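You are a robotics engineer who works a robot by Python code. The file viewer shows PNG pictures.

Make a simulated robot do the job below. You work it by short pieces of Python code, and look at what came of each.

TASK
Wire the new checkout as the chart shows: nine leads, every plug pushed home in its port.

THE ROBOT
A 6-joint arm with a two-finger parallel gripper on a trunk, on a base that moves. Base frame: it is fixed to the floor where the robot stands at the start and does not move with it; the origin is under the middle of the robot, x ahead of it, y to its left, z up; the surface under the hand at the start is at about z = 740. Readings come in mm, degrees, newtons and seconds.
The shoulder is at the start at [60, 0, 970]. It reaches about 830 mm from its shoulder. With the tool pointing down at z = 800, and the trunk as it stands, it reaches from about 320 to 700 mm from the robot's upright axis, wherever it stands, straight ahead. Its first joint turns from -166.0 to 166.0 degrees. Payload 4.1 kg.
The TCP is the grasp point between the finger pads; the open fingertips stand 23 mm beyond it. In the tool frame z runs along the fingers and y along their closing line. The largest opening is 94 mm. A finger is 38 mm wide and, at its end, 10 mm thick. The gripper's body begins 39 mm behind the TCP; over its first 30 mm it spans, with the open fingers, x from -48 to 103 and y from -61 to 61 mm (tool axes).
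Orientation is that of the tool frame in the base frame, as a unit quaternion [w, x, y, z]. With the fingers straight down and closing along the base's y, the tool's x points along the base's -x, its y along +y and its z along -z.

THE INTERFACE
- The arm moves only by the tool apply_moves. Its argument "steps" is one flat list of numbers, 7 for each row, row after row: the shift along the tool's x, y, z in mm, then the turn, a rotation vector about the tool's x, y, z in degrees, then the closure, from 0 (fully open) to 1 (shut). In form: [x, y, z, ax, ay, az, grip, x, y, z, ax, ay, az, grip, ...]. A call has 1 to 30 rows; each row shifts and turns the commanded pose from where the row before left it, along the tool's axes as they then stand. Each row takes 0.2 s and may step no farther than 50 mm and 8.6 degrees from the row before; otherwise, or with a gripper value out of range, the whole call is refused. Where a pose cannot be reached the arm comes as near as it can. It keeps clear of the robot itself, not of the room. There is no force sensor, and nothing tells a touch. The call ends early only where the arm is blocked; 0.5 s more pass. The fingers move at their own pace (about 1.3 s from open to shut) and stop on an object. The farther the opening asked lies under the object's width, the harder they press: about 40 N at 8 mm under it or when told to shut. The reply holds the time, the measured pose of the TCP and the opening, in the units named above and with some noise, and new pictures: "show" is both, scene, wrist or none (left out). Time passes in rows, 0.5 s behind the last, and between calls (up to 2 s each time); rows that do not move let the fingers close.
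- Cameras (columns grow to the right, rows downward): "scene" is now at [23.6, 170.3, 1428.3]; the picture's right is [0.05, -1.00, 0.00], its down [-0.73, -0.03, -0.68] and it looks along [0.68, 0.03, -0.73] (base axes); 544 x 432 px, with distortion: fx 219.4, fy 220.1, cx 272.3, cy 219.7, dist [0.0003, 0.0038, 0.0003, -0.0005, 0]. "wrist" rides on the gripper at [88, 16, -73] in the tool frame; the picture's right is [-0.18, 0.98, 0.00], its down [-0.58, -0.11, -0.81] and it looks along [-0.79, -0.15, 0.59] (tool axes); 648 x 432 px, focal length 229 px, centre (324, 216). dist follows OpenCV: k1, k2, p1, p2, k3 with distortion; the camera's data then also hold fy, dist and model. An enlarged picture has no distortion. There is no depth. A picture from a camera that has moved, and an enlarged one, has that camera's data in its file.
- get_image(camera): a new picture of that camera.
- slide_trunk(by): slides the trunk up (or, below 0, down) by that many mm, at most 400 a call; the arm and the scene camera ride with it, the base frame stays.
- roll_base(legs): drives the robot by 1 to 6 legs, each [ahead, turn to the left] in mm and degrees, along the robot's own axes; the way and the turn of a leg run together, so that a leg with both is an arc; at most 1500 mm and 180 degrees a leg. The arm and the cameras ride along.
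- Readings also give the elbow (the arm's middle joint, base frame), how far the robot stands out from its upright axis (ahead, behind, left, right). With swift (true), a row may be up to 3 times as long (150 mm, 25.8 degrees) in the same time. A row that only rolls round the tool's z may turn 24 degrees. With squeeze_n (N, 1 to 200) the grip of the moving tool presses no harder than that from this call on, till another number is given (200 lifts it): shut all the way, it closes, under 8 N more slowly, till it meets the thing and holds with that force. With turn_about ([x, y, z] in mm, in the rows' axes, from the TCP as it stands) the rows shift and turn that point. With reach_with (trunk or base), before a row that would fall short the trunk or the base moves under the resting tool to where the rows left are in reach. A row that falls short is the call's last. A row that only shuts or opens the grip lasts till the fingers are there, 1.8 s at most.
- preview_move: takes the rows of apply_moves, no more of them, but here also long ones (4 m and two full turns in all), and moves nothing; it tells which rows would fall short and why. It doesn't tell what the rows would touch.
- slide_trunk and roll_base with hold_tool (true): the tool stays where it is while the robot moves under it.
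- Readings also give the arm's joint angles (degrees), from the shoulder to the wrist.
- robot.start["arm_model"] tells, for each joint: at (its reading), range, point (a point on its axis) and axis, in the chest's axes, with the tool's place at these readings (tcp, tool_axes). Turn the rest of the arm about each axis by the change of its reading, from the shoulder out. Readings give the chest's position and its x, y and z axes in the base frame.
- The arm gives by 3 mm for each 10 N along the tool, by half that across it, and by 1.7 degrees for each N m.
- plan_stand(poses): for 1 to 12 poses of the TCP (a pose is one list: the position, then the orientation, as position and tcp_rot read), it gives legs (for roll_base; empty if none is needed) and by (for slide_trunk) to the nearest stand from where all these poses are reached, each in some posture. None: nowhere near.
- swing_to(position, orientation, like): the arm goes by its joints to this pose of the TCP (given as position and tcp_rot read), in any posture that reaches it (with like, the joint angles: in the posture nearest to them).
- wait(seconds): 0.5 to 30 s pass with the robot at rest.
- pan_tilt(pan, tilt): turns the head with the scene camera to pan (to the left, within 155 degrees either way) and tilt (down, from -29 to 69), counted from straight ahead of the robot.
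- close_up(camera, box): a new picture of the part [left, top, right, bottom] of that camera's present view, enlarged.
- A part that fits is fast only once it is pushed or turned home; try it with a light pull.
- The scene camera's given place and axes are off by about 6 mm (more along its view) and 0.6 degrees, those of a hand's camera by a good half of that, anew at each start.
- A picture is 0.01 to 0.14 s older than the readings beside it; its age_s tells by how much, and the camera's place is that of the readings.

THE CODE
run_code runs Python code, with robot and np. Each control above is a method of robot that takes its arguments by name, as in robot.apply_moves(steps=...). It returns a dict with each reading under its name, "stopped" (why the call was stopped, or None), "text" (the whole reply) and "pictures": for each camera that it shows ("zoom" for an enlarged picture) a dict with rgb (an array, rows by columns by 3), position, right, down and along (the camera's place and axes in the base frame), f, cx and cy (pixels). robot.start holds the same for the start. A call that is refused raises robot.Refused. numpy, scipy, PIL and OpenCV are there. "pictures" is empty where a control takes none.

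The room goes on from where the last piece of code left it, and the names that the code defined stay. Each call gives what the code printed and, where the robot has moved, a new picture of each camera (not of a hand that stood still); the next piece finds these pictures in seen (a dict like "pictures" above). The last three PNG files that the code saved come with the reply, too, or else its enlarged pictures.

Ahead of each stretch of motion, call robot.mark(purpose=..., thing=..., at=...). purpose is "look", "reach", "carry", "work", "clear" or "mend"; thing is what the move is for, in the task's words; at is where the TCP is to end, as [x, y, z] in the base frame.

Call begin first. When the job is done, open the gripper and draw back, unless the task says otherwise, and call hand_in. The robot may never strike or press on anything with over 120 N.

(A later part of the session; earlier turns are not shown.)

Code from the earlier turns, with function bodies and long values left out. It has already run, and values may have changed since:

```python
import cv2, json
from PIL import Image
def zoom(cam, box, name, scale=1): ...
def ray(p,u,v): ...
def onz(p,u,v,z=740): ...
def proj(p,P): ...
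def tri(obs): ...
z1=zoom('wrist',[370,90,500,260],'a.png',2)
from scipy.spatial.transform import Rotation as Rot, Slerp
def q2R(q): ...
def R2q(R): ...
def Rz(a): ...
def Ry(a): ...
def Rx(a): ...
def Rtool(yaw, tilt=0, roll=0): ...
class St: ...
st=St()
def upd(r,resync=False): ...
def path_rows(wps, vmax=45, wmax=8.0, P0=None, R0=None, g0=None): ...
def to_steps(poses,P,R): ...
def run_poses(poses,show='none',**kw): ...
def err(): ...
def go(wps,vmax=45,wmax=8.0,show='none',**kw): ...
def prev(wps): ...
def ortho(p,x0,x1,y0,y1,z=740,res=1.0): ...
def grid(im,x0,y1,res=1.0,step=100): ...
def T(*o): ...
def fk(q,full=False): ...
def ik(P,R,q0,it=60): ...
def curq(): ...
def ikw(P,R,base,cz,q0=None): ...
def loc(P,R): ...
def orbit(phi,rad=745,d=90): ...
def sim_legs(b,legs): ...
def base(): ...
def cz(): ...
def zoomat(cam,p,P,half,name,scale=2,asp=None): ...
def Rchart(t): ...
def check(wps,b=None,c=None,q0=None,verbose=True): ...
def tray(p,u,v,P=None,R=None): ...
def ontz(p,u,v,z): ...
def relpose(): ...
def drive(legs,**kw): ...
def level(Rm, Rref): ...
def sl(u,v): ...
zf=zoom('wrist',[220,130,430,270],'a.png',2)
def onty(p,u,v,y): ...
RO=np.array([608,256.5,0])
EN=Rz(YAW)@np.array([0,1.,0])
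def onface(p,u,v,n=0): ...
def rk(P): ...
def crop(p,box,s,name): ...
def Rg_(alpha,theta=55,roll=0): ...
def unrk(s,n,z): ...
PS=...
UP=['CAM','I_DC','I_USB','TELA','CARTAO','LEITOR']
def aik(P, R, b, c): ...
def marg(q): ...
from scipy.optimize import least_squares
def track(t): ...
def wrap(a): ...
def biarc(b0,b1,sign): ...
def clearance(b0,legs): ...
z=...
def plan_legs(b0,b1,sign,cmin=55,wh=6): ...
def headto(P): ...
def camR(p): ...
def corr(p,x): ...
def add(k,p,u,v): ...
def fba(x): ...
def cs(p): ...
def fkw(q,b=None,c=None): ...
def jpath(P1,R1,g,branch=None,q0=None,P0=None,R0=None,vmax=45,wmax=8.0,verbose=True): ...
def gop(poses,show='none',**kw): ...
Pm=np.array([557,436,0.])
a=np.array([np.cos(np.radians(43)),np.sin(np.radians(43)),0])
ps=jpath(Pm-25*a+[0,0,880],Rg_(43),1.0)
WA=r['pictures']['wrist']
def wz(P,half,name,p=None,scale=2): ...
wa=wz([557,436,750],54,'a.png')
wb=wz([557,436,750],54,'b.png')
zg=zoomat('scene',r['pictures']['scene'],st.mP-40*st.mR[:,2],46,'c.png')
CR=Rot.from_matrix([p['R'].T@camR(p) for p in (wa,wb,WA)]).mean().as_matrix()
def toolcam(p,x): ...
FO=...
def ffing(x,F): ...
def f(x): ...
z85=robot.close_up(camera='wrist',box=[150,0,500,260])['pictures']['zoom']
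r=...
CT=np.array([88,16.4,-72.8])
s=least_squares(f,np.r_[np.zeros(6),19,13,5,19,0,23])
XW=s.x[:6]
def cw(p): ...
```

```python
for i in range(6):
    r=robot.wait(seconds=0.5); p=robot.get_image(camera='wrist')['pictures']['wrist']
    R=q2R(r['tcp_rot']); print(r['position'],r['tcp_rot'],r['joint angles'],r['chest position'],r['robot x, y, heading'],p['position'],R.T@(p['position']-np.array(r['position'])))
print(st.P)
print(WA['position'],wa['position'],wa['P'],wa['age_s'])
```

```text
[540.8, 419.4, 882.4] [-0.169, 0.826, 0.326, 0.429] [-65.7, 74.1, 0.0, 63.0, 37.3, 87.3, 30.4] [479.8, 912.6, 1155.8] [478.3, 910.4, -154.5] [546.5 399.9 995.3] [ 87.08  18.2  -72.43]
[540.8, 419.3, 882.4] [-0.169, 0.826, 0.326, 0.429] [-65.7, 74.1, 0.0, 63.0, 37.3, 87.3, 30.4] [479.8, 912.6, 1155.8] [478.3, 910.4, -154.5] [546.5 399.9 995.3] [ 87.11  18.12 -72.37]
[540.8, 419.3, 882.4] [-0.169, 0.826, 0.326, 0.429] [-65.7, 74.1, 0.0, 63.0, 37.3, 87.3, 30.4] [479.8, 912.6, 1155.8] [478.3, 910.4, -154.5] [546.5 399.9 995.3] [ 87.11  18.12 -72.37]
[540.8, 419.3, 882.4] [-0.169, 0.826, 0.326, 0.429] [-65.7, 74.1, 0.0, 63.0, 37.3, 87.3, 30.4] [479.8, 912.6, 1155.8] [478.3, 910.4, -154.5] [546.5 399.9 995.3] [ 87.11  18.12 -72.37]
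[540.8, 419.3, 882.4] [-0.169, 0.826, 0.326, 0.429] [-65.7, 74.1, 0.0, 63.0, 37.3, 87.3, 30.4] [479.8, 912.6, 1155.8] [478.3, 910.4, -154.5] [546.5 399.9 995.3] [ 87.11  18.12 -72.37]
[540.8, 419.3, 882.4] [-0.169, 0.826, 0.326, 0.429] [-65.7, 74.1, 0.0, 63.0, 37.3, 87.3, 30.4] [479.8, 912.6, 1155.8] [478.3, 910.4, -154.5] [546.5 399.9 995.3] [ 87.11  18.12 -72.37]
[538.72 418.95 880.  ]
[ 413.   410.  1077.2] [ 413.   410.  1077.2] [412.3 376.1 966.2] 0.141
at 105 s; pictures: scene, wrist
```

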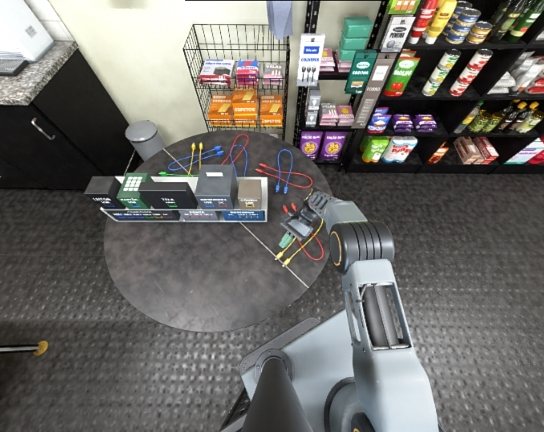

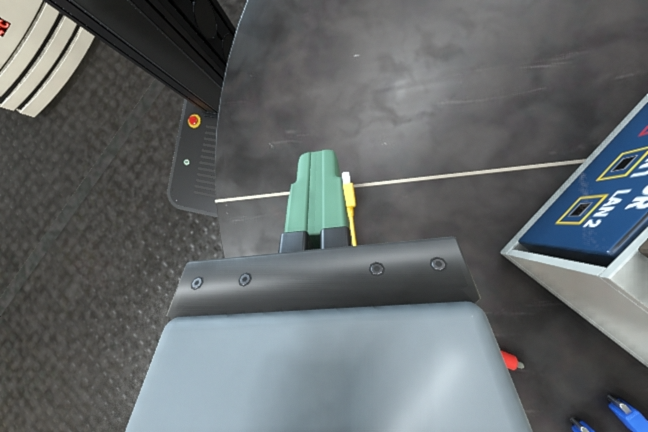

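```python
MS=[]
def campose(p):
    R=camR(p)@CR.T; return np.array(p['position'])-R@CT,R
def snap(sync=False):
    p=robot.get_image(camera='wrist')['pictures']['wrist']
    MS.append((st.mR.T@(np.array(p['position'])-st.mP),st.mR.T@camR(p)))
    st.cP,st.cR=campose(p); p['P'],p['R']=st.cP.copy(),st.cR.copy(); st.W=p
    st.e=st.cP-st.P; st.er=np.degrees(Rot.from_matrix(st.cR@st.R.T).as_rotvec())
    if sync: st.P,st.R=st.cP.copy(),st.cR.copy()
    return p
def ease(poses,P0=None,R0=None):
    P0=st.P if P0 is None else P0; R0=st.R if R0 is None else R0
    def mid(a,b,t): return (a[0]+(b[0]-a[0])*t, a[1]@Rot.from_rotvec(Rot.from_matrix(a[1].T@b[1]).as_rotvec()*t).as_matrix(), b[2])
    def big(a,b): return max(np.linalg.norm(b[0]-a[0]),np.degrees(Rot.from_matrix(a[1].T@b[1]).magnitude())*5)
    ps=[(P0,R0,poses[0][2])]+list(poses)
    if big(ps[0],ps[1])>25 and len(ps)>2: ps.insert(1,mid(ps[0],ps[1],0.35))
    d=big(ps[-2],ps[-1])
    if d>15: ps[-1:]=[mid(ps[-2],ps[-1],0.7),mid(ps[-2],ps[-1],0.96),ps[-1]]
    elif d>3: ps[-1:]=[mid(ps[-2],ps[-1],0.9),ps[-1]]
    return ps[1:]
def mv(wps,vmax=45,wmax=8.0,sync=True,poses=None,**kw):
    ps=(poses or [])
    if wps:
        ps=ps+(path_rows(wps,vmax,wmax,*ps[-1]) if ps else path_rows(wps,vmax,wmax))
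    r=run_poses(ease(ps),'none',**kw); snap(sync)
    print('t %.1f'%r['time'],'P',st.cP,'err',st.e,st.er,'gap',r['finger_gap'],'J',curq())
    return r
def wz(P,half,name,scale=2):
    z=zoomat('wrist',st.W,P,half,name,scale); z['P']=st.cP.copy(); z['R']=st.cR.copy(); return z
snap(True); print(st.e,st.er)
for k,(p,u,v) in {'shR':(wb,828,337),'rearR':(wb,856,605),'tip':(wb,745,203)}.items(): print(k,onz(cw(p),u/2,v/2,760))
czg=cs(zg)
for k,o in {'tip':[(cw(wb),745,203),(czg,354,750)],'relief':[(cw(wb),807,737),(czg,454,657)]}.items(): print(k,tri([(p,u/2,v/2) for p,u,v in o]))
TH=60
def tcp_for(corner,alpha,theta=None):
    R=Rg_(alpha,TH if theta is None else theta); return np.array(corner,float)-R@np.array([-19,0,23.]),R
def av(al): return np.array([np.cos(np.radians(al)),np.sin(np.radians(al)),0])
al=41.5
C=np.array([557.6,445.3,0])-12*av(al)
P,R=tcp_for(C+[0,0,790]-12*av(al),al)
mv([(P,R,1.0)],vmax=35)
wc=wz([557,436,755],75,'a.png')
```

```text
[ 3.39 -0.66  1.48] [ 0.08 -0.07  0.13]
shR [573.4  425.34 760.  ]
rearR [556.37 409.87 760.  ]
tip [578.61 437.94 760.  ]
tip (array([580.17, 438.87, 753.07]), array([0.7, 0.7]))
relief (array([544.53, 406.85, 751.94]), array([0.3, 0.3]))
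t 105.9 P [530.68 422.11 816.74] err [-1.14 -0.39 -1.22] [ 0.11  0.02 -0.27] gap 0.0 J [-63.6  87.4  50.8  39.6  90.9  29.5]
at 106 s; pictures: scene, wrist, a.png
```

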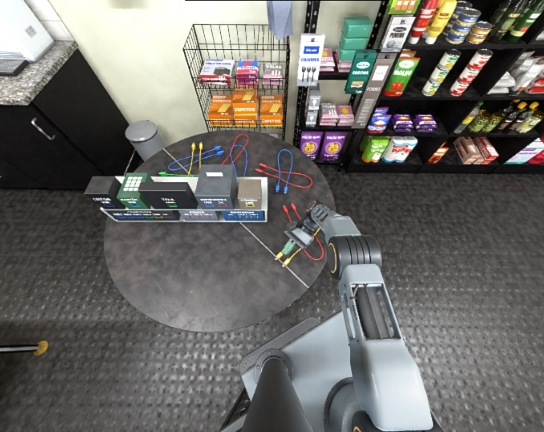

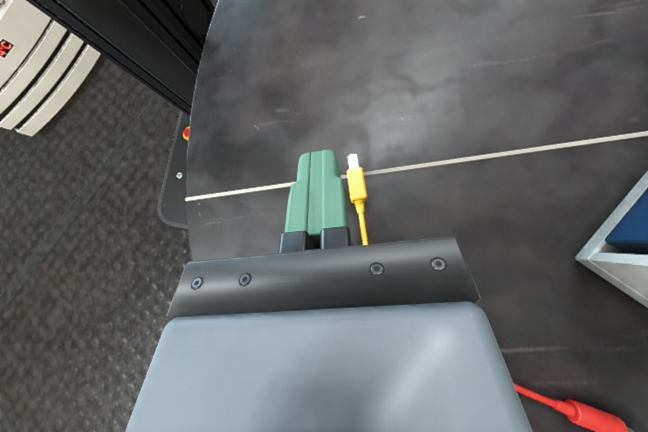

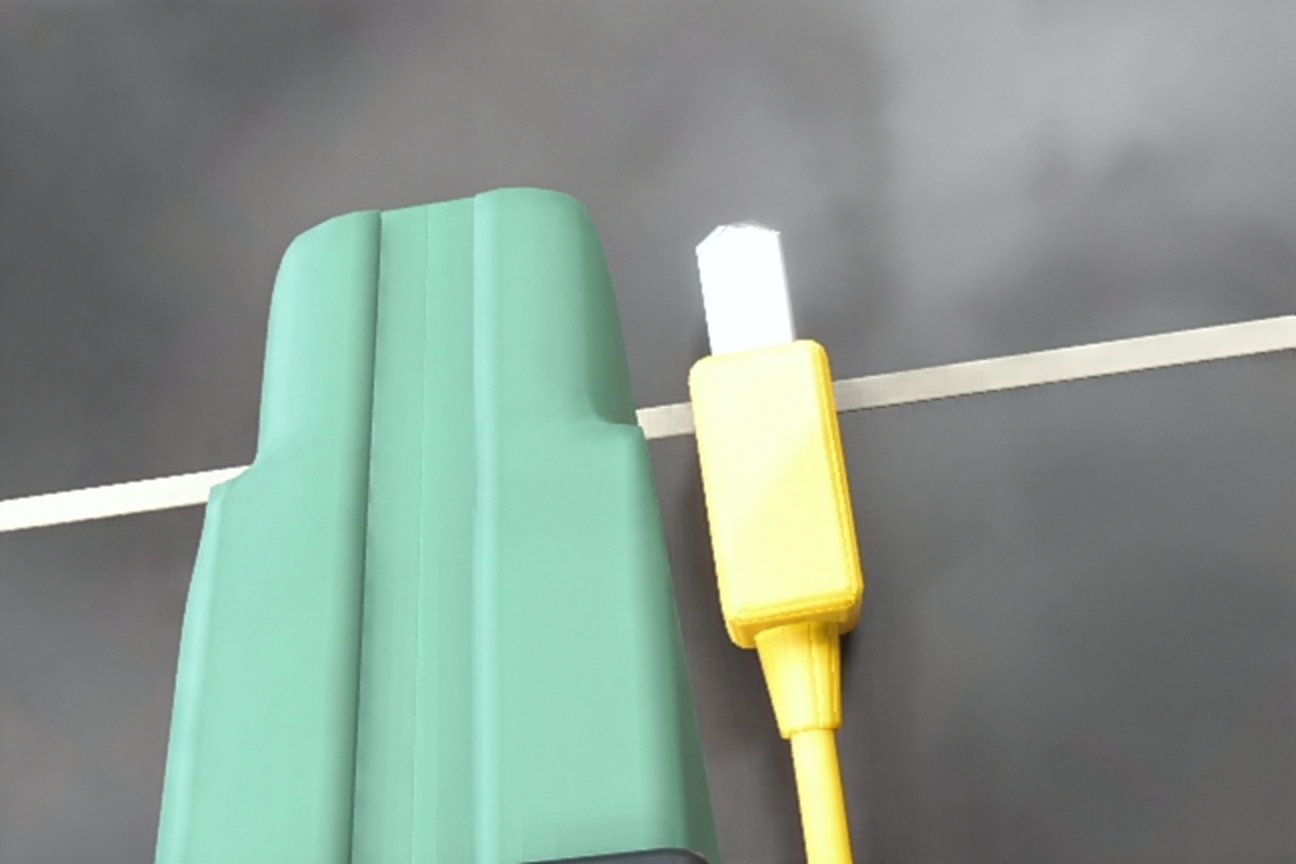

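```python
def tplane(p,u,v,ax,val):
    c=toolcam(p,XW); o,d=ray(c,u/2,v/2); return o+d*(val-o[ax])/d[ax]
print('gap85 L',[tplane(z85,u,v,1,-42.5) for u,v in [(368,547),(455,682),(447,760),(428,845),(345,620),(300,740),(285,830)]])
print('gap42 L',[tplane(zf,u,v,1,-20.95) for u,v in [(356,175),(474,432),(463,590),(448,748),(330,330),(275,660)]])
print('gap85 R',[tplane(z85,u,v,1,42.5) for u,v in [(901,458),(886,645),(925,795),(995,740)]])
for k,o in {'shR':[(wb,828,337),(wc,822,341)],'rearR':[(wb,856,605),(wc,856,586)],'tipL':[(wb,699,230),(wc,696,250)],'tipR':[(wb,787,217),(wc,780,232)],'relief':[(wb,807,737),(wc,815,734)]}.items():
    print(k,tri([(cw(p),u/2,v/2) for p,u,v in o]))
print('relief',tri([(cw(wb),807/2,737/2),(cw(wc),815/2,734/2),(czg,454/2,657/2)]))
for zz in (758,760,762): print(zz,[onz(cw(wc),u/2,v/2,zz) for u,v in [(692,362),(822,341),(728,615),(856,586)]])
for k,(u,v) in {'y2 sh':(386,722),'y2 rear':(430,677),'y1 sh':(470,798),'y1 rear':(517,752)}.items(): print(k,onz(czg,u/2,v/2,760))
```

```text
gap85 L [array([ 13.45, -42.5 ,  24.27]), array([-23.55, -42.5 ,  25.03]), array([-25.79, -42.5 ,   7.53]), array([-24.16, -42.5 , -11.35]), array([ 13.62, -42.5 ,   7.67]), array([ 15.2 , -42.5 , -15.46]), array([ 12.92, -42.5 , -27.56])]
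gap42 L [array([ 14.22, -20.95,  23.51]), array([-21.61, -20.95,  24.45]), array([-22.03, -20.95,   4.54]), array([-21.29, -20.95, -13.11]), array([ 14.25, -20.95,   5.1 ]), array([ 14.26, -20.95, -24.79])]
gap85 R [array([14.03, 42.5 , 24.14]), array([-25.79,  42.5 ,  22.09]), array([-26.17,  42.5 , -10.18]), array([ 12.95,  42.5 , -25.69])]
shR (array([573.84, 426.41, 754.45]), array([0.5, 0.5]))
rearR (array([556.09, 410.56, 760.91]), array([0.8, 0.8]))
tipL (array([575.17, 441.31, 752.9 ]), array([0.3, 0.3]))
tipR (array([580.42, 435.59, 753.55]), array([0.4, 0.4]))
relief (array([544.67, 407.28, 749.53]), array([0.4, 0.4]))
relief (array([544.46, 407.14, 752.61]), array([0.5, 0.4, 0.2]))
758 [array([565.06, 434.77, 758.  ]), array([572.73, 426.26, 758.  ]), array([548.15, 419.24, 758.  ]), array([556.34, 411.54, 758.  ])]
760 [array([564.62, 434.33, 760.  ]), array([572.2 , 425.91, 760.  ]), array([547.91, 418.98, 760.  ]), array([556.01, 411.36, 760.  ])]
762 [array([564.18, 433.88, 762.  ]), array([571.67, 425.56, 762.  ]), array([547.67, 418.71, 762.  ]), array([555.67, 411.19, 762.  ])]
y2 sh [569.61 431.75 760.  ]
y2 rear [553.58 416.61 760.  ]
y1 sh [543.44 459.63 760.  ]
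y1 rear [526.37 444.65 760.  ]
at 106 s; pictures: none, as the robot has not moved
```

```python
FO={'step':FO['step']+[(wc,0,-1,210,487),(wc,0,1,641,427)],'tip':FO['tip'],'tip2':[(z85,85,-1,455,682),(zf,41.9,-1,474,432)]}
def ffing2(x,F):
    # F: step x,d,z ; half width
    return ffing(x,np.r_[F[:3],F[3],0.2,23,-F[3],0.2,23])
def f(x): return np.r_[ffing2(x[:6],x[6:])/1.5,x[:3]/0.35,x[3:6]/3,(x[9]-18.6)/0.5]
s=least_squares(f,np.r_[np.zeros(6),19,13,5,19]); print(s.x); print(ffing2(s.x[:6],s.x[6:]))
XW=s.x[:6]; print(toolcam(wb,XW)['position'])
for k,o in {'shR':[(wb,828,337),(wc,822,341)],'tipL':[(wb,699,230),(wc,696,250)],'tipR':[(wb,787,217),(wc,780,232)],'relief':[(wb,807,737),(wc,815,734)]}.items():
    print(k,tri([(cw(p),u/2,v/2) for p,u,v in o]))
q=np.array([onz(cw(wc),u/2,v/2,760) for u,v in [(692,362),(822,341),(728,615),(856,586)]]); print(q)
sh2=q[:2].mean(0); d=sh2-q[2:].mean(0); al2=np.degrees(np.arctan2(d[1],d[0])); print(sh2,al2,np.linalg.norm(d),np.linalg.norm(q[0]-q[1]))
sh1=sh2+[543.44-569.61,459.63-431.75,0]
```

```text
[-0.07  0.16  0.53 -0.19 -1.78 -4.85 19.26 11.86  0.61 18.07]
[-0.98  1.62  1.09  0.65  2.98  1.18 -4.84  1.57 -1.81 -2.52  0.49 -3.24  0.58 -0.72 -0.9   1.52  1.67  0.31  2.46 -0.95 -2.52  0.86  0.17 -1.8   1.26  1.43  1.24 -0.9
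 -2.57 -2.    1.76  3.11]
[ 92.92  17.13 -74.23]
shR (array([574.46, 427.29, 758.36]), array([0.4, 0.4]))
tipL (array([575.79, 442.26, 756.73]), array([0.2, 0.2]))
tipR (array([581.05, 436.5 , 757.46]), array([0.3, 0.3]))
relief (array([545.18, 408.06, 753.2 ]), array([0.3, 0.3]))
[[566.09 436.02 760.  ]
 [573.89 427.36 760.  ]
 [548.93 420.23 760.  ]
 [557.26 412.4  760.  ]]
[569.99 431.69 760.  ] 42.308784106992114 22.847703083747213 11.648456696736659
at 106 s; pictures: none, as the robot has not moved
```

```python
def G(gap): return float(np.clip(1-gap/94,0,1))
al=41.8
C=(sh1+sh2)/2-11*av(al); C[2]=753
P,R=tcp_for(C,al)
robot.mark(purpose='work', thing='lay the yellow plugs flat, as their ports are', at=list(P))
mv([(P+[0,0,14],R,1.0),(P,R,1.0,8)],vmax=25)
wd=wz([557,436,755],75,'a.png')
def spread(P,R,gaps=(6,12,18,24,30,36,36),rise=(0,0,1,2.5,4,5.5,6)):
    return mv([],poses=[(P+[0,0,h],R,G(g)) for g,h in zip(gaps,rise)])
spread(P,R)
we=wz([557,436,755],100,'b.png')
```

```text
t 107.3 P [538.93 432.7  780.51] err [-2.01  1.34 -0.45] [ 0.04  0.04 -0.1 ] gap 0.0 J [-64.7  93.   46.6  40.   89.5  28.9]
t 109.4 P [542.25 431.89 786.64] err [ 1.31  0.54 -0.31] [0.13 0.07 0.43] gap 35.6 J [-65.   92.   47.4  39.9  89.8  29. ]
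at 109 s; pictures: scene, wrist, a.png, b.png
```

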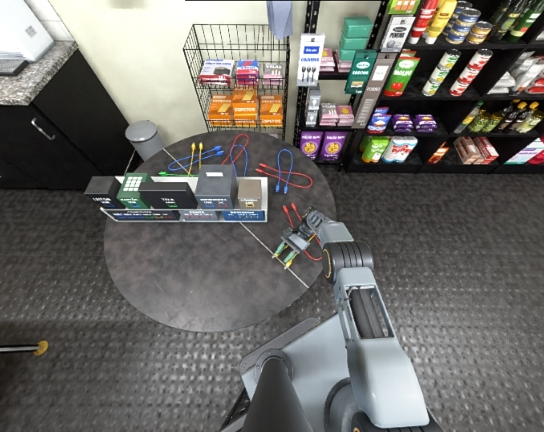

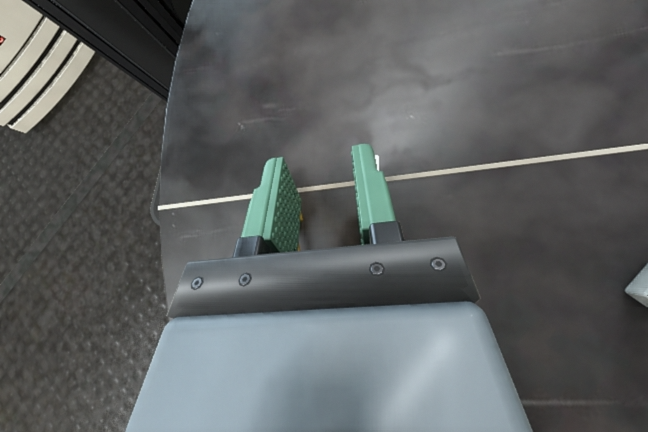

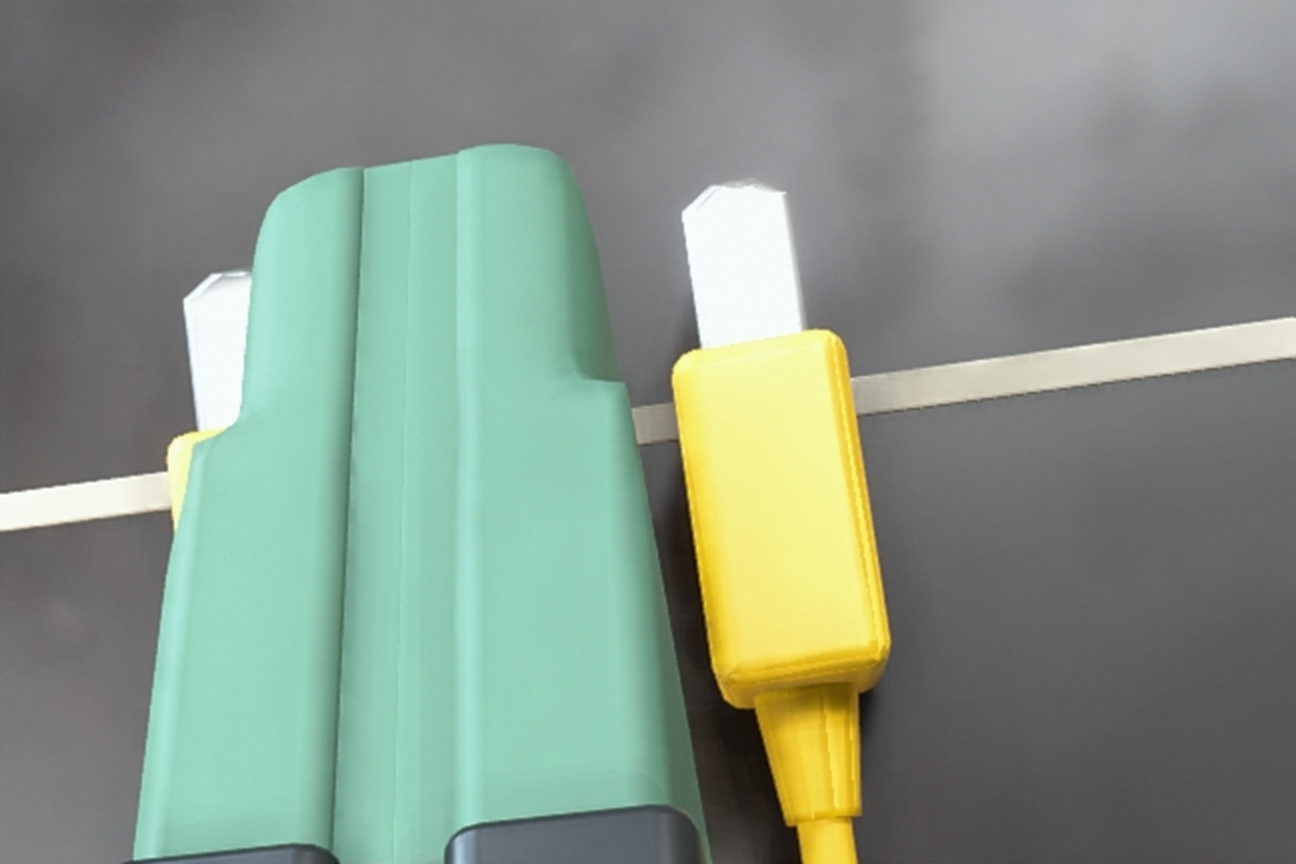

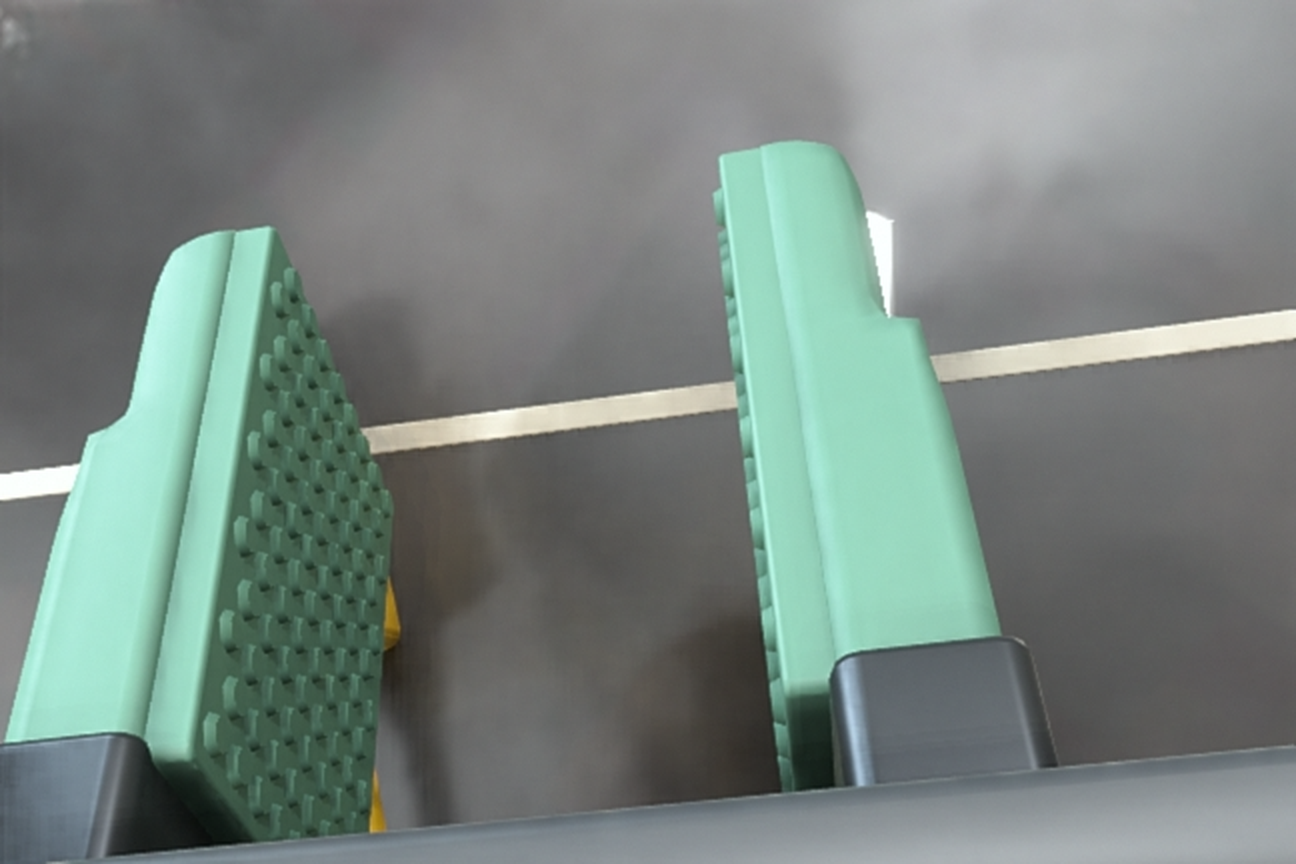

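```python
def sz(P,half,name,scale=2):
    p=robot.get_image(camera='scene')['pictures']['scene']; return cs(zoomat('scene',cs(p),P,half,name,scale))
s1=sz([557,436,750],46,'a.png')
print(np.array([onz(cw(wd),u/2,v/2,760) for u,v in [(673,365),(840,331),(714,675),(886,642)]]))
print(q)
print(np.array([m[0] for m in MS]))
```

```text
[[563.67 436.91 760.  ]
 [572.09 428.53 760.  ]
 [547.16 421.75 760.  ]
 [555.76 413.37 760.  ]]
[[566.09 436.02 760.  ]
 [573.89 427.36 760.  ]
 [548.93 420.23 760.  ]
 [557.26 412.4  760.  ]]
[[ 87.07  17.81 -72.32]
 [ 87.04  17.72 -71.27]
 [ 88.02  16.36 -73.53]
 [ 88.44  17.63 -71.19]]
at 109 s; pictures: a.png
```

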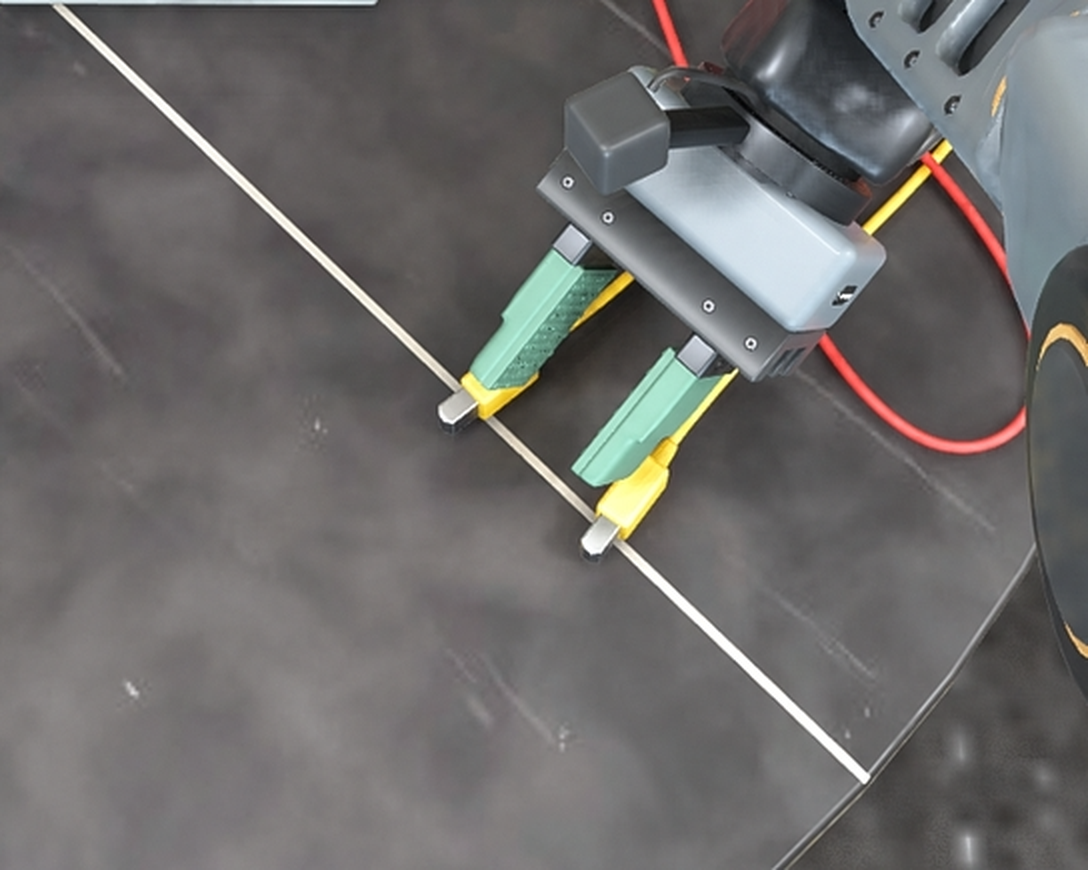

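```python
for k,(u,v) in {'y2 tip':(441,416),'y2 sh':(470,392),'y1 tip':(588,546),'y1 sh':(610,518),'y1 rear':(657,460)}.items(): print(k,onz(s1,u/2,v/2,758))
for k,(u,v) in {'y2 tip':(354,750),'y2 sh':(386,722),'y1 tip':(441,827),'y1 sh':(470,798),'y1 rear':(517,752)}.items(): print(k,onz(czg,u/2,v/2,758))
im=Image.fromarray(s1['rgb']).crop((200,150,380,300)).resize((1080,900),Image.BICUBIC); d=np.array(im)
for sg in (-1,1):
    for x_,z_ in ((18.1,23),(-18.1,23)):
        uv=proj(s1,st.P+st.R@np.array([x_,sg*17.8,z_])); cv2.circle(d,(int((uv[0]-200)*6),int((uv[1]-150)*6)),4,(255,0,0),-1)
Image.fromarray(d).save('a.png')
```

```text
y2 tip [590.77 430.04 758.  ]
y2 sh [580.46 422.08 758.  ]
y1 tip [544.76 477.39 758.  ]
y1 sh [536.7  468.36 758.  ]
y1 rear [519.25 449.37 758.  ]
y2 tip [580.94 440.29 758.  ]
y2 sh [569.52 431.06 758.  ]
y1 tip [553.71 468.35 758.  ]
y1 sh [543.28 459.   758.  ]
y1 rear [526.18 443.99 758.  ]
at 109 s; pictures: a.png
```

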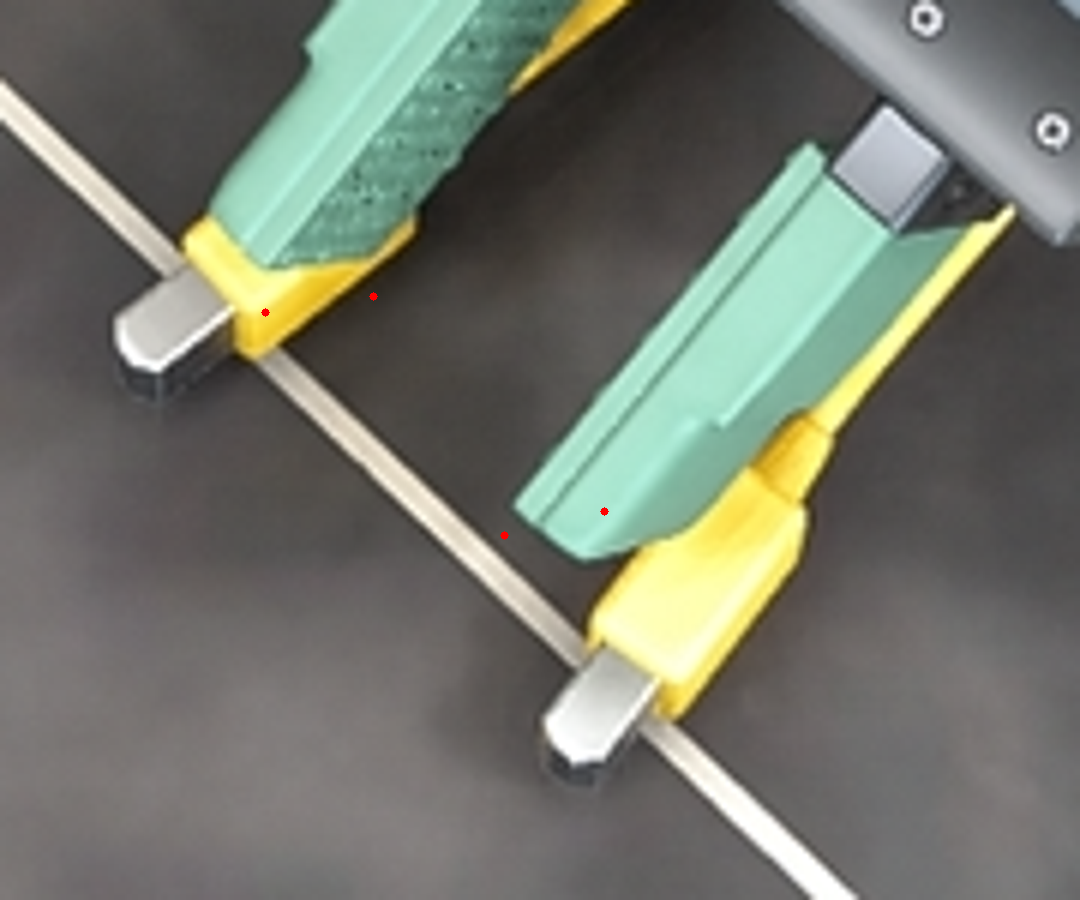

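```python
def mount():
    c=toolcam(wb,XW); return np.array(c['position']),np.c_[c['right'],c['down'],c['along']]
def setcam(p,P,R):
    ct,cR=mount(); q=dict(p); q['raw']=(np.array(p['position']),camR(p)); q['position']=P+R@ct; M=R@cR; q['right'],q['down'],q['along']=M[:,0],M[:,1],M[:,2]; q['P'],q['R']=P.copy(),R.copy(); return q
st.hist=[]
def snap(sync=False):
    p=robot.get_image(camera='wrist')['pictures']['wrist']
    MS.append((st.mR.T@(np.array(p['position'])-st.mP),st.mR.T@camR(p)))
    st.cP,st.cR=campose(p)
    st.aP=(st.cP+st.mP)/2; st.aR=Rot.from_matrix([st.cR,st.mR]).mean().as_matrix()
    st.e=st.aP-st.P; st.er=np.degrees(Rot.from_matrix(st.aR@st.R.T).as_rotvec())
    if sync: st.hist.append((st.P.copy(),st.R.copy(),st.aP.copy(),st.aR.copy()))
    st.W=setcam(p,st.P,st.R); return st.W
def refit():
    # move my chain of commands onto the mean of the readings taken in free air at this stand
    H=st.hist
    def f(x):
        D=Rot.from_rotvec(np.radians(x[3:])).as_matrix()
        return np.concatenate([np.r_[(D@(P-st.P)+st.P+x[:3]-aP)/0.9,np.degrees(Rot.from_matrix(D@R@aR.T).as_rotvec())/0.16] for P,R,aP,aR in H])
    x=least_squares(f,np.zeros(6)).x; D=Rot.from_rotvec(np.radians(x[3:])).as_matrix(); P0=st.P.copy()
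    st.hist=[(D@(P-P0)+P0+x[:3],D@R,aP,aR) for P,R,aP,aR in H]
    st.P=P0+x[:3]; st.R=D@st.R; st.W=setcam(robot.get_image(camera='wrist')['pictures']['wrist'],st.P,st.R)
    print('refit n=%d'%len(H),x)
def mv(wps,vmax=45,wmax=8.0,sync=True,poses=None,fit=False,**kw):
    ps=list(poses or [])
    if wps: ps=ps+(path_rows(wps,vmax,wmax,*ps[-1]) if ps else path_rows(wps,vmax,wmax))
    r=run_poses(ease(ps),'none',**kw); snap(sync)
    print('t %.1f'%r['time'],'P',st.P,'err',st.e,st.er,'gap',r['finger_gap'],'J',curq())
    if fit: refit()
    return r
def wz(P,half,name,scale=2):
    return setcam(zoomat('wrist',st.W,P,half,name,scale),st.P,st.R)
def drive(legs,**kw):
    r=robot.roll_base(legs=[[float(a),float(b)] for a,b in legs],**kw); upd(r,True)
    print('t',r['time'],'base',r['robot x, y, heading'],'pos',r['position'],r['stopped'], [l for l in r['text'].split('\n') if 'cut' in l or 'bump' in l])
    st.hist=[]; snap(True); refit(); return r
HW=18.1
def tcp_for(corner,alpha,theta=None):
    R=Rg_(alpha,TH if theta is None else theta); return np.array(corner,float)-R@np.array([-HW,0,23.]),R
snap(True); refit()
al=39
sh=np.array([580.5,422.5,0])
P,R=tcp_for(sh-20*av(al)+[0,0,772],al)
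robot.mark(purpose='reach', thing='a plug of the near yellow lead', at=list(P-[0,0,29]))
mv([(st.P+[0,0,11],None,G(36)),(P,R,G(36))],vmax=30,fit=True)
wf=wz(sh+[0,0,755],60,'a.png')
```

```text
refit n=1 [-1.13 -0.25  0.18 -0.08  0.07 -0.05]
t 110.7 P [556.51 403.07 799.18] err [-0.15 -0.28  1.47] [-0.11 -0.07 -0.12] gap 35.6 J [-65.9  95.   38.   43.3  92.6  35.3]
refit n=2 [-0.1  -0.14  0.76 -0.06 -0.04 -0.06]
at 111 s; pictures: scene, wrist, a.png
```

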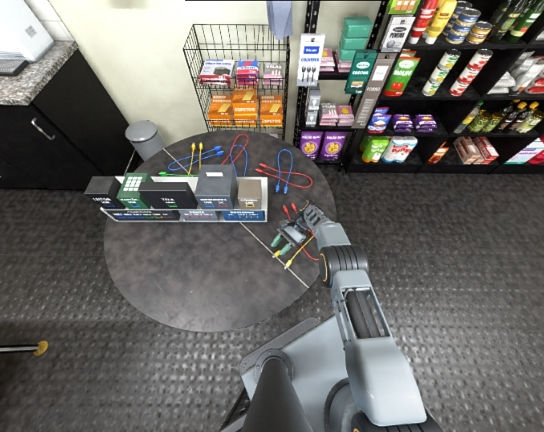

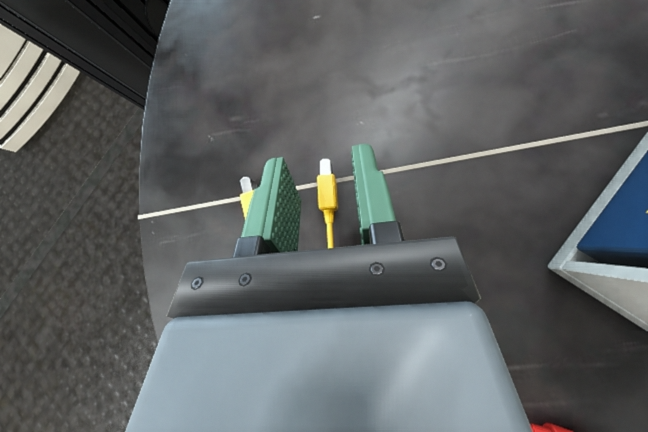

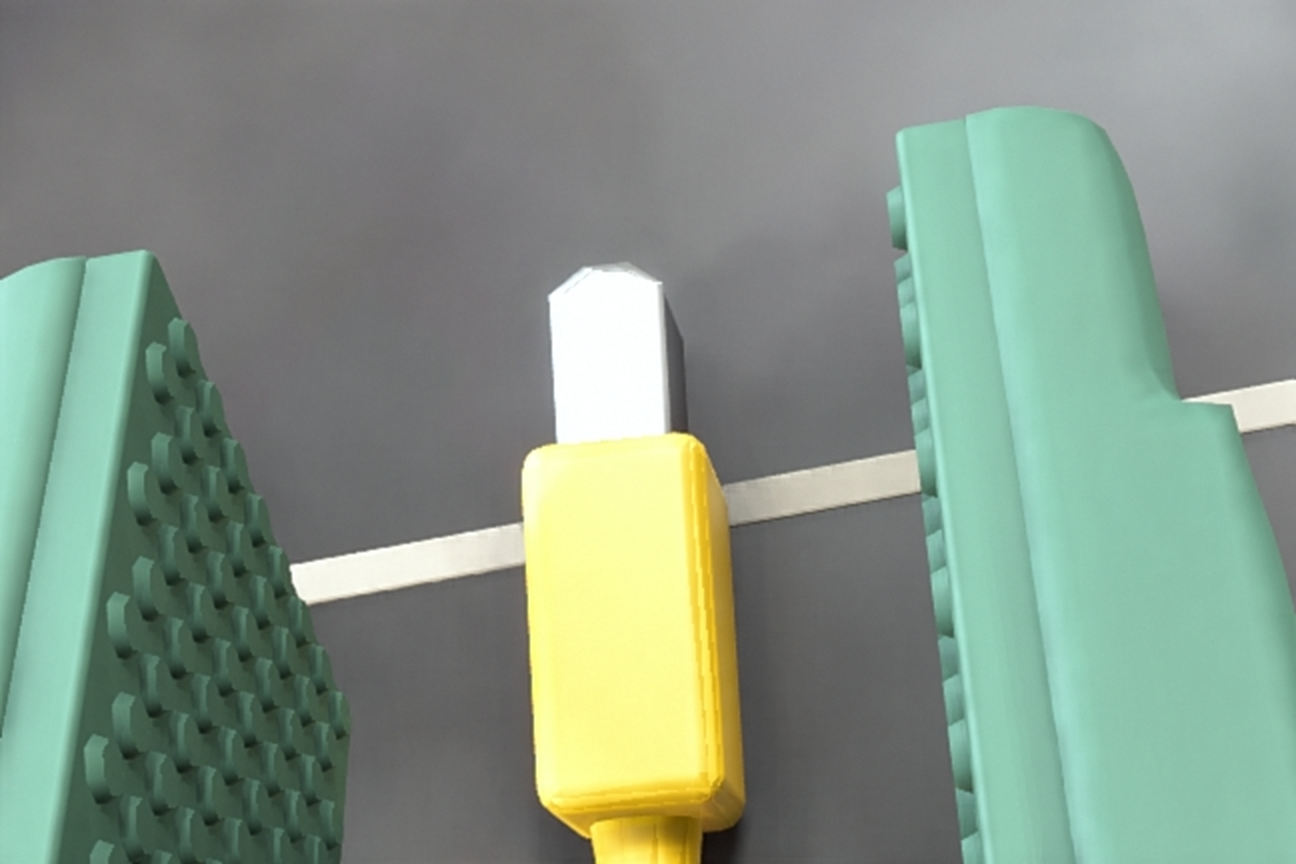

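```python
def plug_from(p,fl,fr,rl,rr,z):
    q=np.array([onz(p,u/2,v/2,z) for u,v in (fl,fr,rl,rr)]); sh=q[:2].mean(0); d=sh-q[2:].mean(0)
    al=np.degrees(np.arctan2(d[1],d[0])); print('shoulder',sh,'alpha %.1f len %.1f w %.1f %.1f'%(al,np.linalg.norm(d),np.linalg.norm(q[0]-q[1]),np.linalg.norm(q[2]-q[3]))); return sh,al
sh,al=plug_from(wf,(523,452),(706,434),(538,805),(723,785),759.5)
P,R=tcp_for(np.r_[sh[:2],743]-20*av(al),al)
print(aik(P,R,base(),cz())[0])
mv([(P+[0,0,8],R,G(30)),(P,R,G(30),8)],vmax=25)
mv([(P,R,1.0)],sync=False)
wg=wz(sh,70,'a.png')
```

```text
shoulder [577.94 422.86 759.5 ] alpha 35.6 len 23.5 w 12.3 12.2
[-64.9   99.88  34.1   45.08  90.67  36.04]
t 111.7 P [552.83 404.91 770.18] err [-0.11  1.18  0.45] [ 0.01 -0.18 -0.2 ] gap 29.6 J [-64.9  99.5  34.8  45.1  90.5  35.8]
t 112.5 P [552.83 404.91 770.18] err [-0.01  0.98  0.3 ] [ 0.01 -0.18 -0.2 ] gap 11.9 J [-64.9  99.6  34.6  45.1  90.6  35.8]
at 113 s; pictures: scene, wrist, a.png
```

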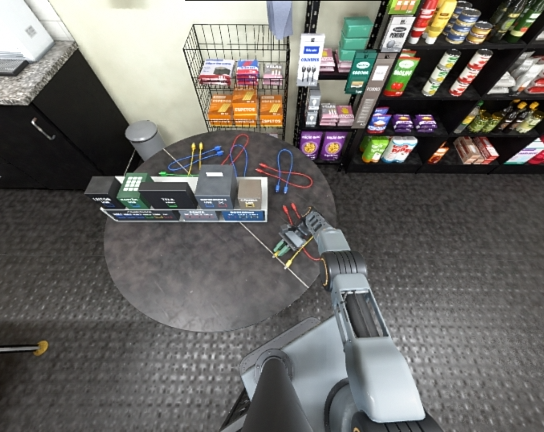

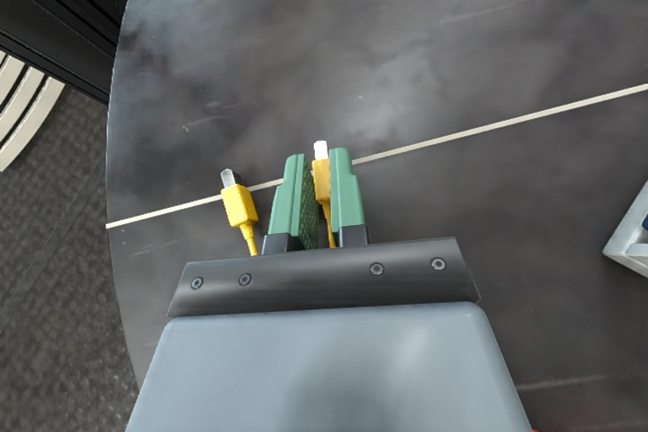

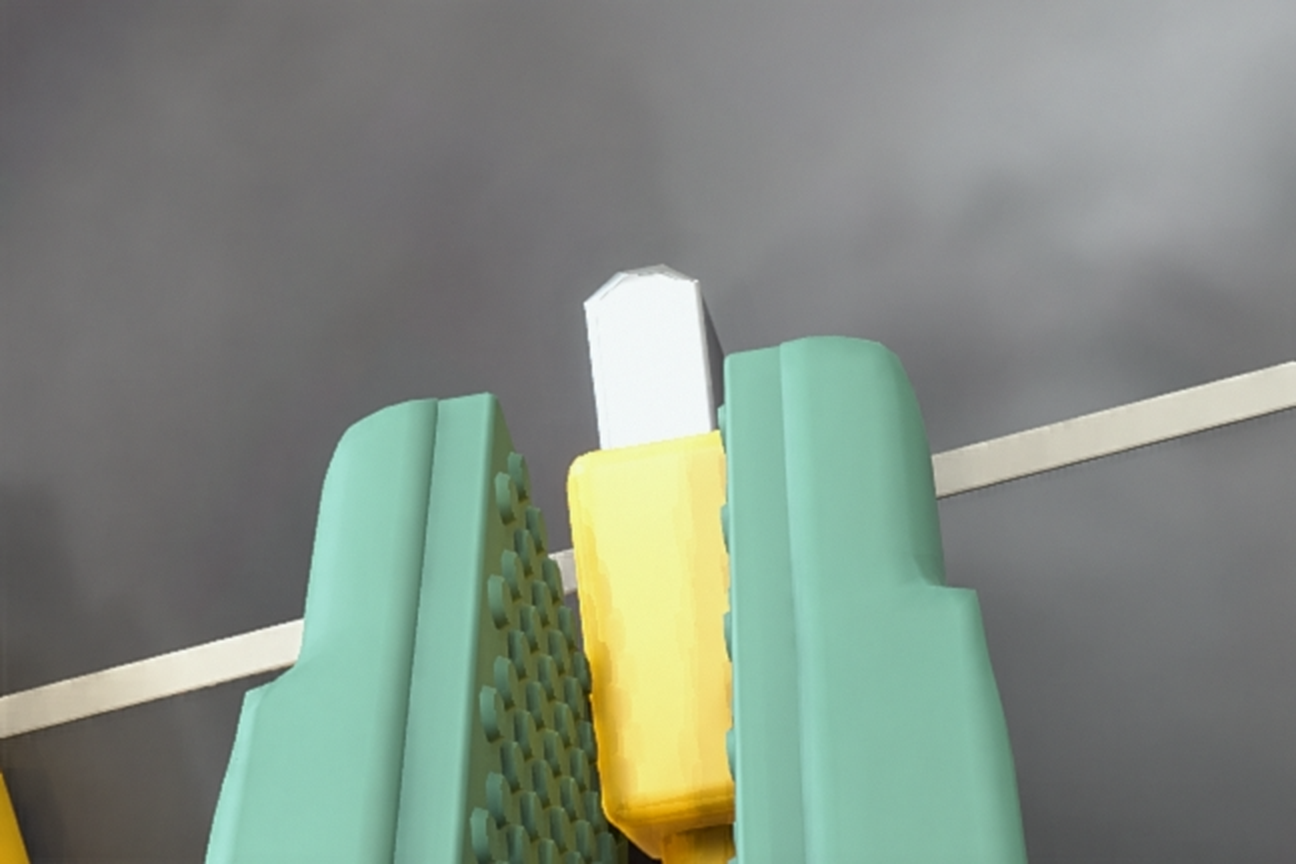

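```python
RO=RO+10.3*EN; YAW=-3.45; ES=Rz(YAW)@np.array([1.,0,0]); EN=Rz(YAW)@np.array([0,1.,0]); AIN=YAW-90
PS.update({'R_LAN2':49.4,'R_LAN1':96.3,'R_DC':143.2,'F_DC3':239,'F_DC2':280.6,'F_DC1':322.5,'C_DC':415,'C_LAN':456,'C_VID':497,'C_USB3':538,'C_USB2':579,'C_USB1':620,'CAM':59.6,'I_DC':166.1,'I_USB':215.6,'TELA':361,'CARTAO':507,'LEITOR':610})
PZ={k:(884 if k in UP else 793) for k in PS}
def port(k,n=0): return unrk(PS[k],n,PZ[k])
def stands(poses,ts,c=None,br=0):
    c=cz() if c is None else c
    for t in ts:
        S=[aik(P,R,track(t),c) for P,R in poses]
        print(t,track(t).round(),[('%d'%marg(s[br]) if s else 'x') for s in S], S[0][br].round() if S[0] else '')
stands([(port('C_LAN',34)+[0,0,22],Rg_(AIN,60)),(port('C_LAN',110)+[0,0,22],Rg_(AIN,60)),([1050,440,768],Rg_(-20,60))],range(20,70,5))
robot.mark(purpose='carry', thing='the near yellow lead, toward the computer LAN port', at=[1050,440,830])
wps=[(st.P+40*av(al)+[0,0,35],None,1.0),(np.array([700,500,830.]),Rg_(25,60),1.0)]
check(wps)
mv(wps,vmax=25)
s1=sz([570,400,750],75,'a.png')
```

```text
20 [1700.  681.  162.] ['x', '9', 'x'] 
25 [1636.  702.  162.] ['21', '33', 'x'] [-48.  93.  39.  86.  46.  58.]
30 [1572.  723.  162.] ['34', '40', 'x'] [-54.  83.  61. 103.  44.  41.]
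35 [1508.  744.  162.] ['38', '44', 'x'] [-60.  78.  73. 117.  43.  29.]
40 [1444.  764.  162.] ['34', '34', '19'] [-67.  75.  82. 130.  44.  20.]
45 [1380.  785.  162.] ['22', '22', '28'] [-75.  73.  88. 142.  44.  13.]
50 [1316.  806.  162.] ['10', '11', '33'] [-83.  72.  91. 153.  45.   8.]
55 [1252.  827.  162.] ['0', '0', '34'] [-92.  72.  92. 164.  44.   5.]
60 [1188.  847.  162.] ['-11', '-11', '26'] [-101.   73.   90.  175.   43.    2.]
65 [1124.  868.  162.] ['-10', '-10', '17'] [-109.   74.   86. -174.   40.   -2.]
margin 26 err 0.2 maxjump 13 minJ5 65 [-81.46  72.29  85.39  70.59  65.38  24.44]
t 115.0 P [700. 500. 830.] err [0.25 1.51 0.66] [-0.27 -0.13  0.23] gap 11.9 J [-81.5  72.   85.7  70.2  65.5  24.1]
at 115 s; pictures: scene, wrist, a.png
```

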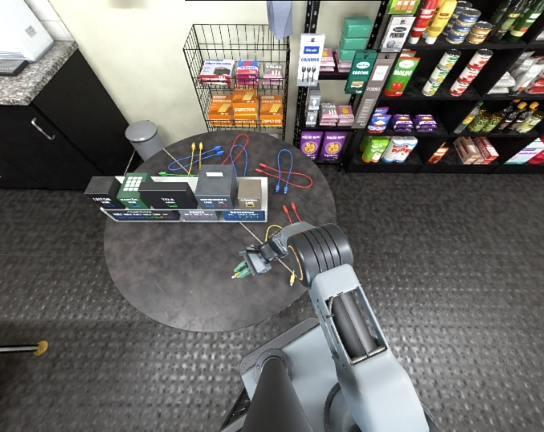

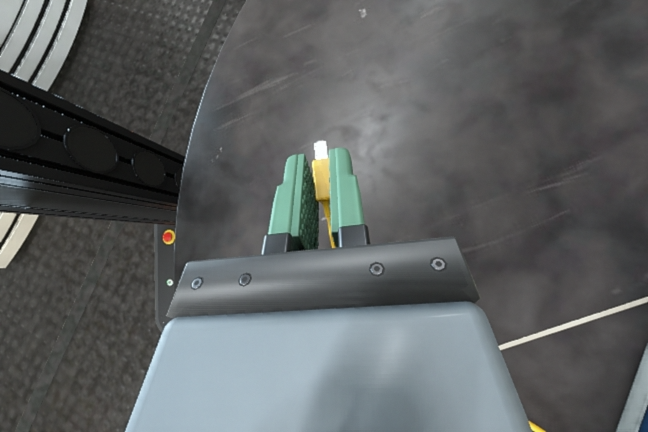

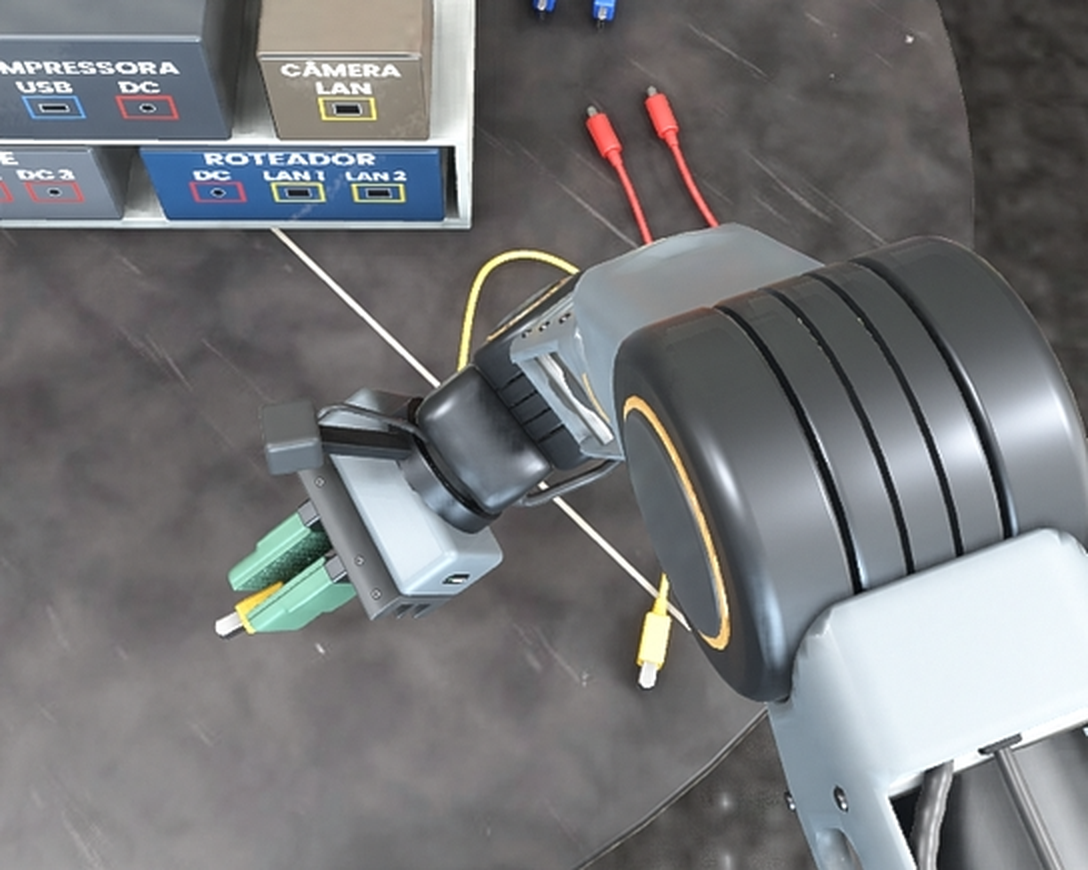

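```python
def Rp_(alpha,pitch=0,roll=0,theta=60):
    return Rz(alpha)@Ry(pitch)@Rx(roll)@Rg_(0,theta)
# plug's tip centre in the tool frame as gripped
tipW=np.r_[sh[:2],750]+12.5*av(al); TIP=R.T@(tipW-P); print(TIP)
def lowest(P,R,gap=12):
    pts=[[x,y,z] for x in(-48,24) for y in(-54,54) for z in(-39,-100)]+[[x,y,23] for x in(-18,18) for y in(-gap/2-10,gap/2+10)]+[[103,y,z] for y in(-5,38) for z in(-58,-100)]
    w=np.array(pts)@R.T+P; return w[:8,2].min(),w[8:12,2].min(),w[12:,2].min()
for roll in (90,-90):
    for alx in (-20,-45,-70):
        Rr=Rp_(alx,45,roll); Pp=np.array([760,420,745])-Rr@TIP
        S=aik(Pp,Rr,base(),cz()); print(roll,alx,Pp,lowest(Pp,Rr),[(q.round(),round(marg(q))) for q in S[:1]])
```

```text
[ 4.21  0.   47.65]
90 -20 [724.28 411.53 775.67] (np.float64(752.8796974736517), np.float64(743.9039844891608), np.float64(747.8977643939879)) [(array([-82.,  88.,  55.,  64.,  62., 160.]), 12)]
90 -45 [724.05 427.42 775.67] (np.float64(752.8796974736517), np.float64(743.9039844891608), np.float64(747.8977643939879)) [(array([-84.,  78.,  80.,  97.,  46., 144.]), 19)]
90 -70 [730.55 441.92 775.67] (np.float64(752.8796974736517), np.float64(743.9039844891608), np.float64(747.8977643939879)) [(array([-91.,  74.,  94., 141.,  43., 126.]), 12)]
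-90 -20 [738.08 449.45 775.67] (np.float64(752.8796974736517), np.float64(743.9039844891608), np.float64(771.2322881731441)) [(array([-102.,   73.,   98., -172.,   43., -118.]), -8)]
-90 -45 [752.58 455.95 775.67] (np.float64(752.8796974736517), np.float64(743.9039844891608), np.float64(771.2322881731441)) [(array([-112.,   75.,   91., -129.,   43., -130.]), -9)]
-90 -70 [768.47 455.72 775.67] (np.float64(752.8796974736517), np.float64(743.9039844891608), np.float64(771.2322881731441)) [(array([-117.,   80.,   74.,  -87.,   49., -149.]), -14)]
at 115 s; pictures: none, as the robot has not moved
```

```python
robot.mark(purpose='carry', thing='the yellow plug, to lay it flat before the router', at=[724,427,790])
def pp(tip,alpha,pitch=0,roll=0,T=None):
    Rr=Rp_(alpha,pitch,roll); return np.array(tip,float)-Rr@(TIP if T is None else T),Rr
wps=[pp([760,460,810],-10,15,40)+(1.0,),pp([760,430,765],-40,45,90)+(1.0,)]
check(wps); print(min(min(lowest(P,R)) for P,R,g in path_rows(wps)))
mv(wps,vmax=25,wmax=7)
s1=sz([640,450,750],80,'a.png')
```

```text
margin 26 err 0.0 maxjump 8 minJ5 48 [-84.08  75.31  81.72  91.09  47.84 146.14]
763.9039844891608
t 119.9 P [723.54 434.26 795.67] err [-0.58 -1.33 -0.15] [-0.01  0.01 -0.35] gap 11.9 J [-84.   75.4  81.5  91.   47.9 146.2]
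at 120 s; pictures: scene, wrist, a.png
```

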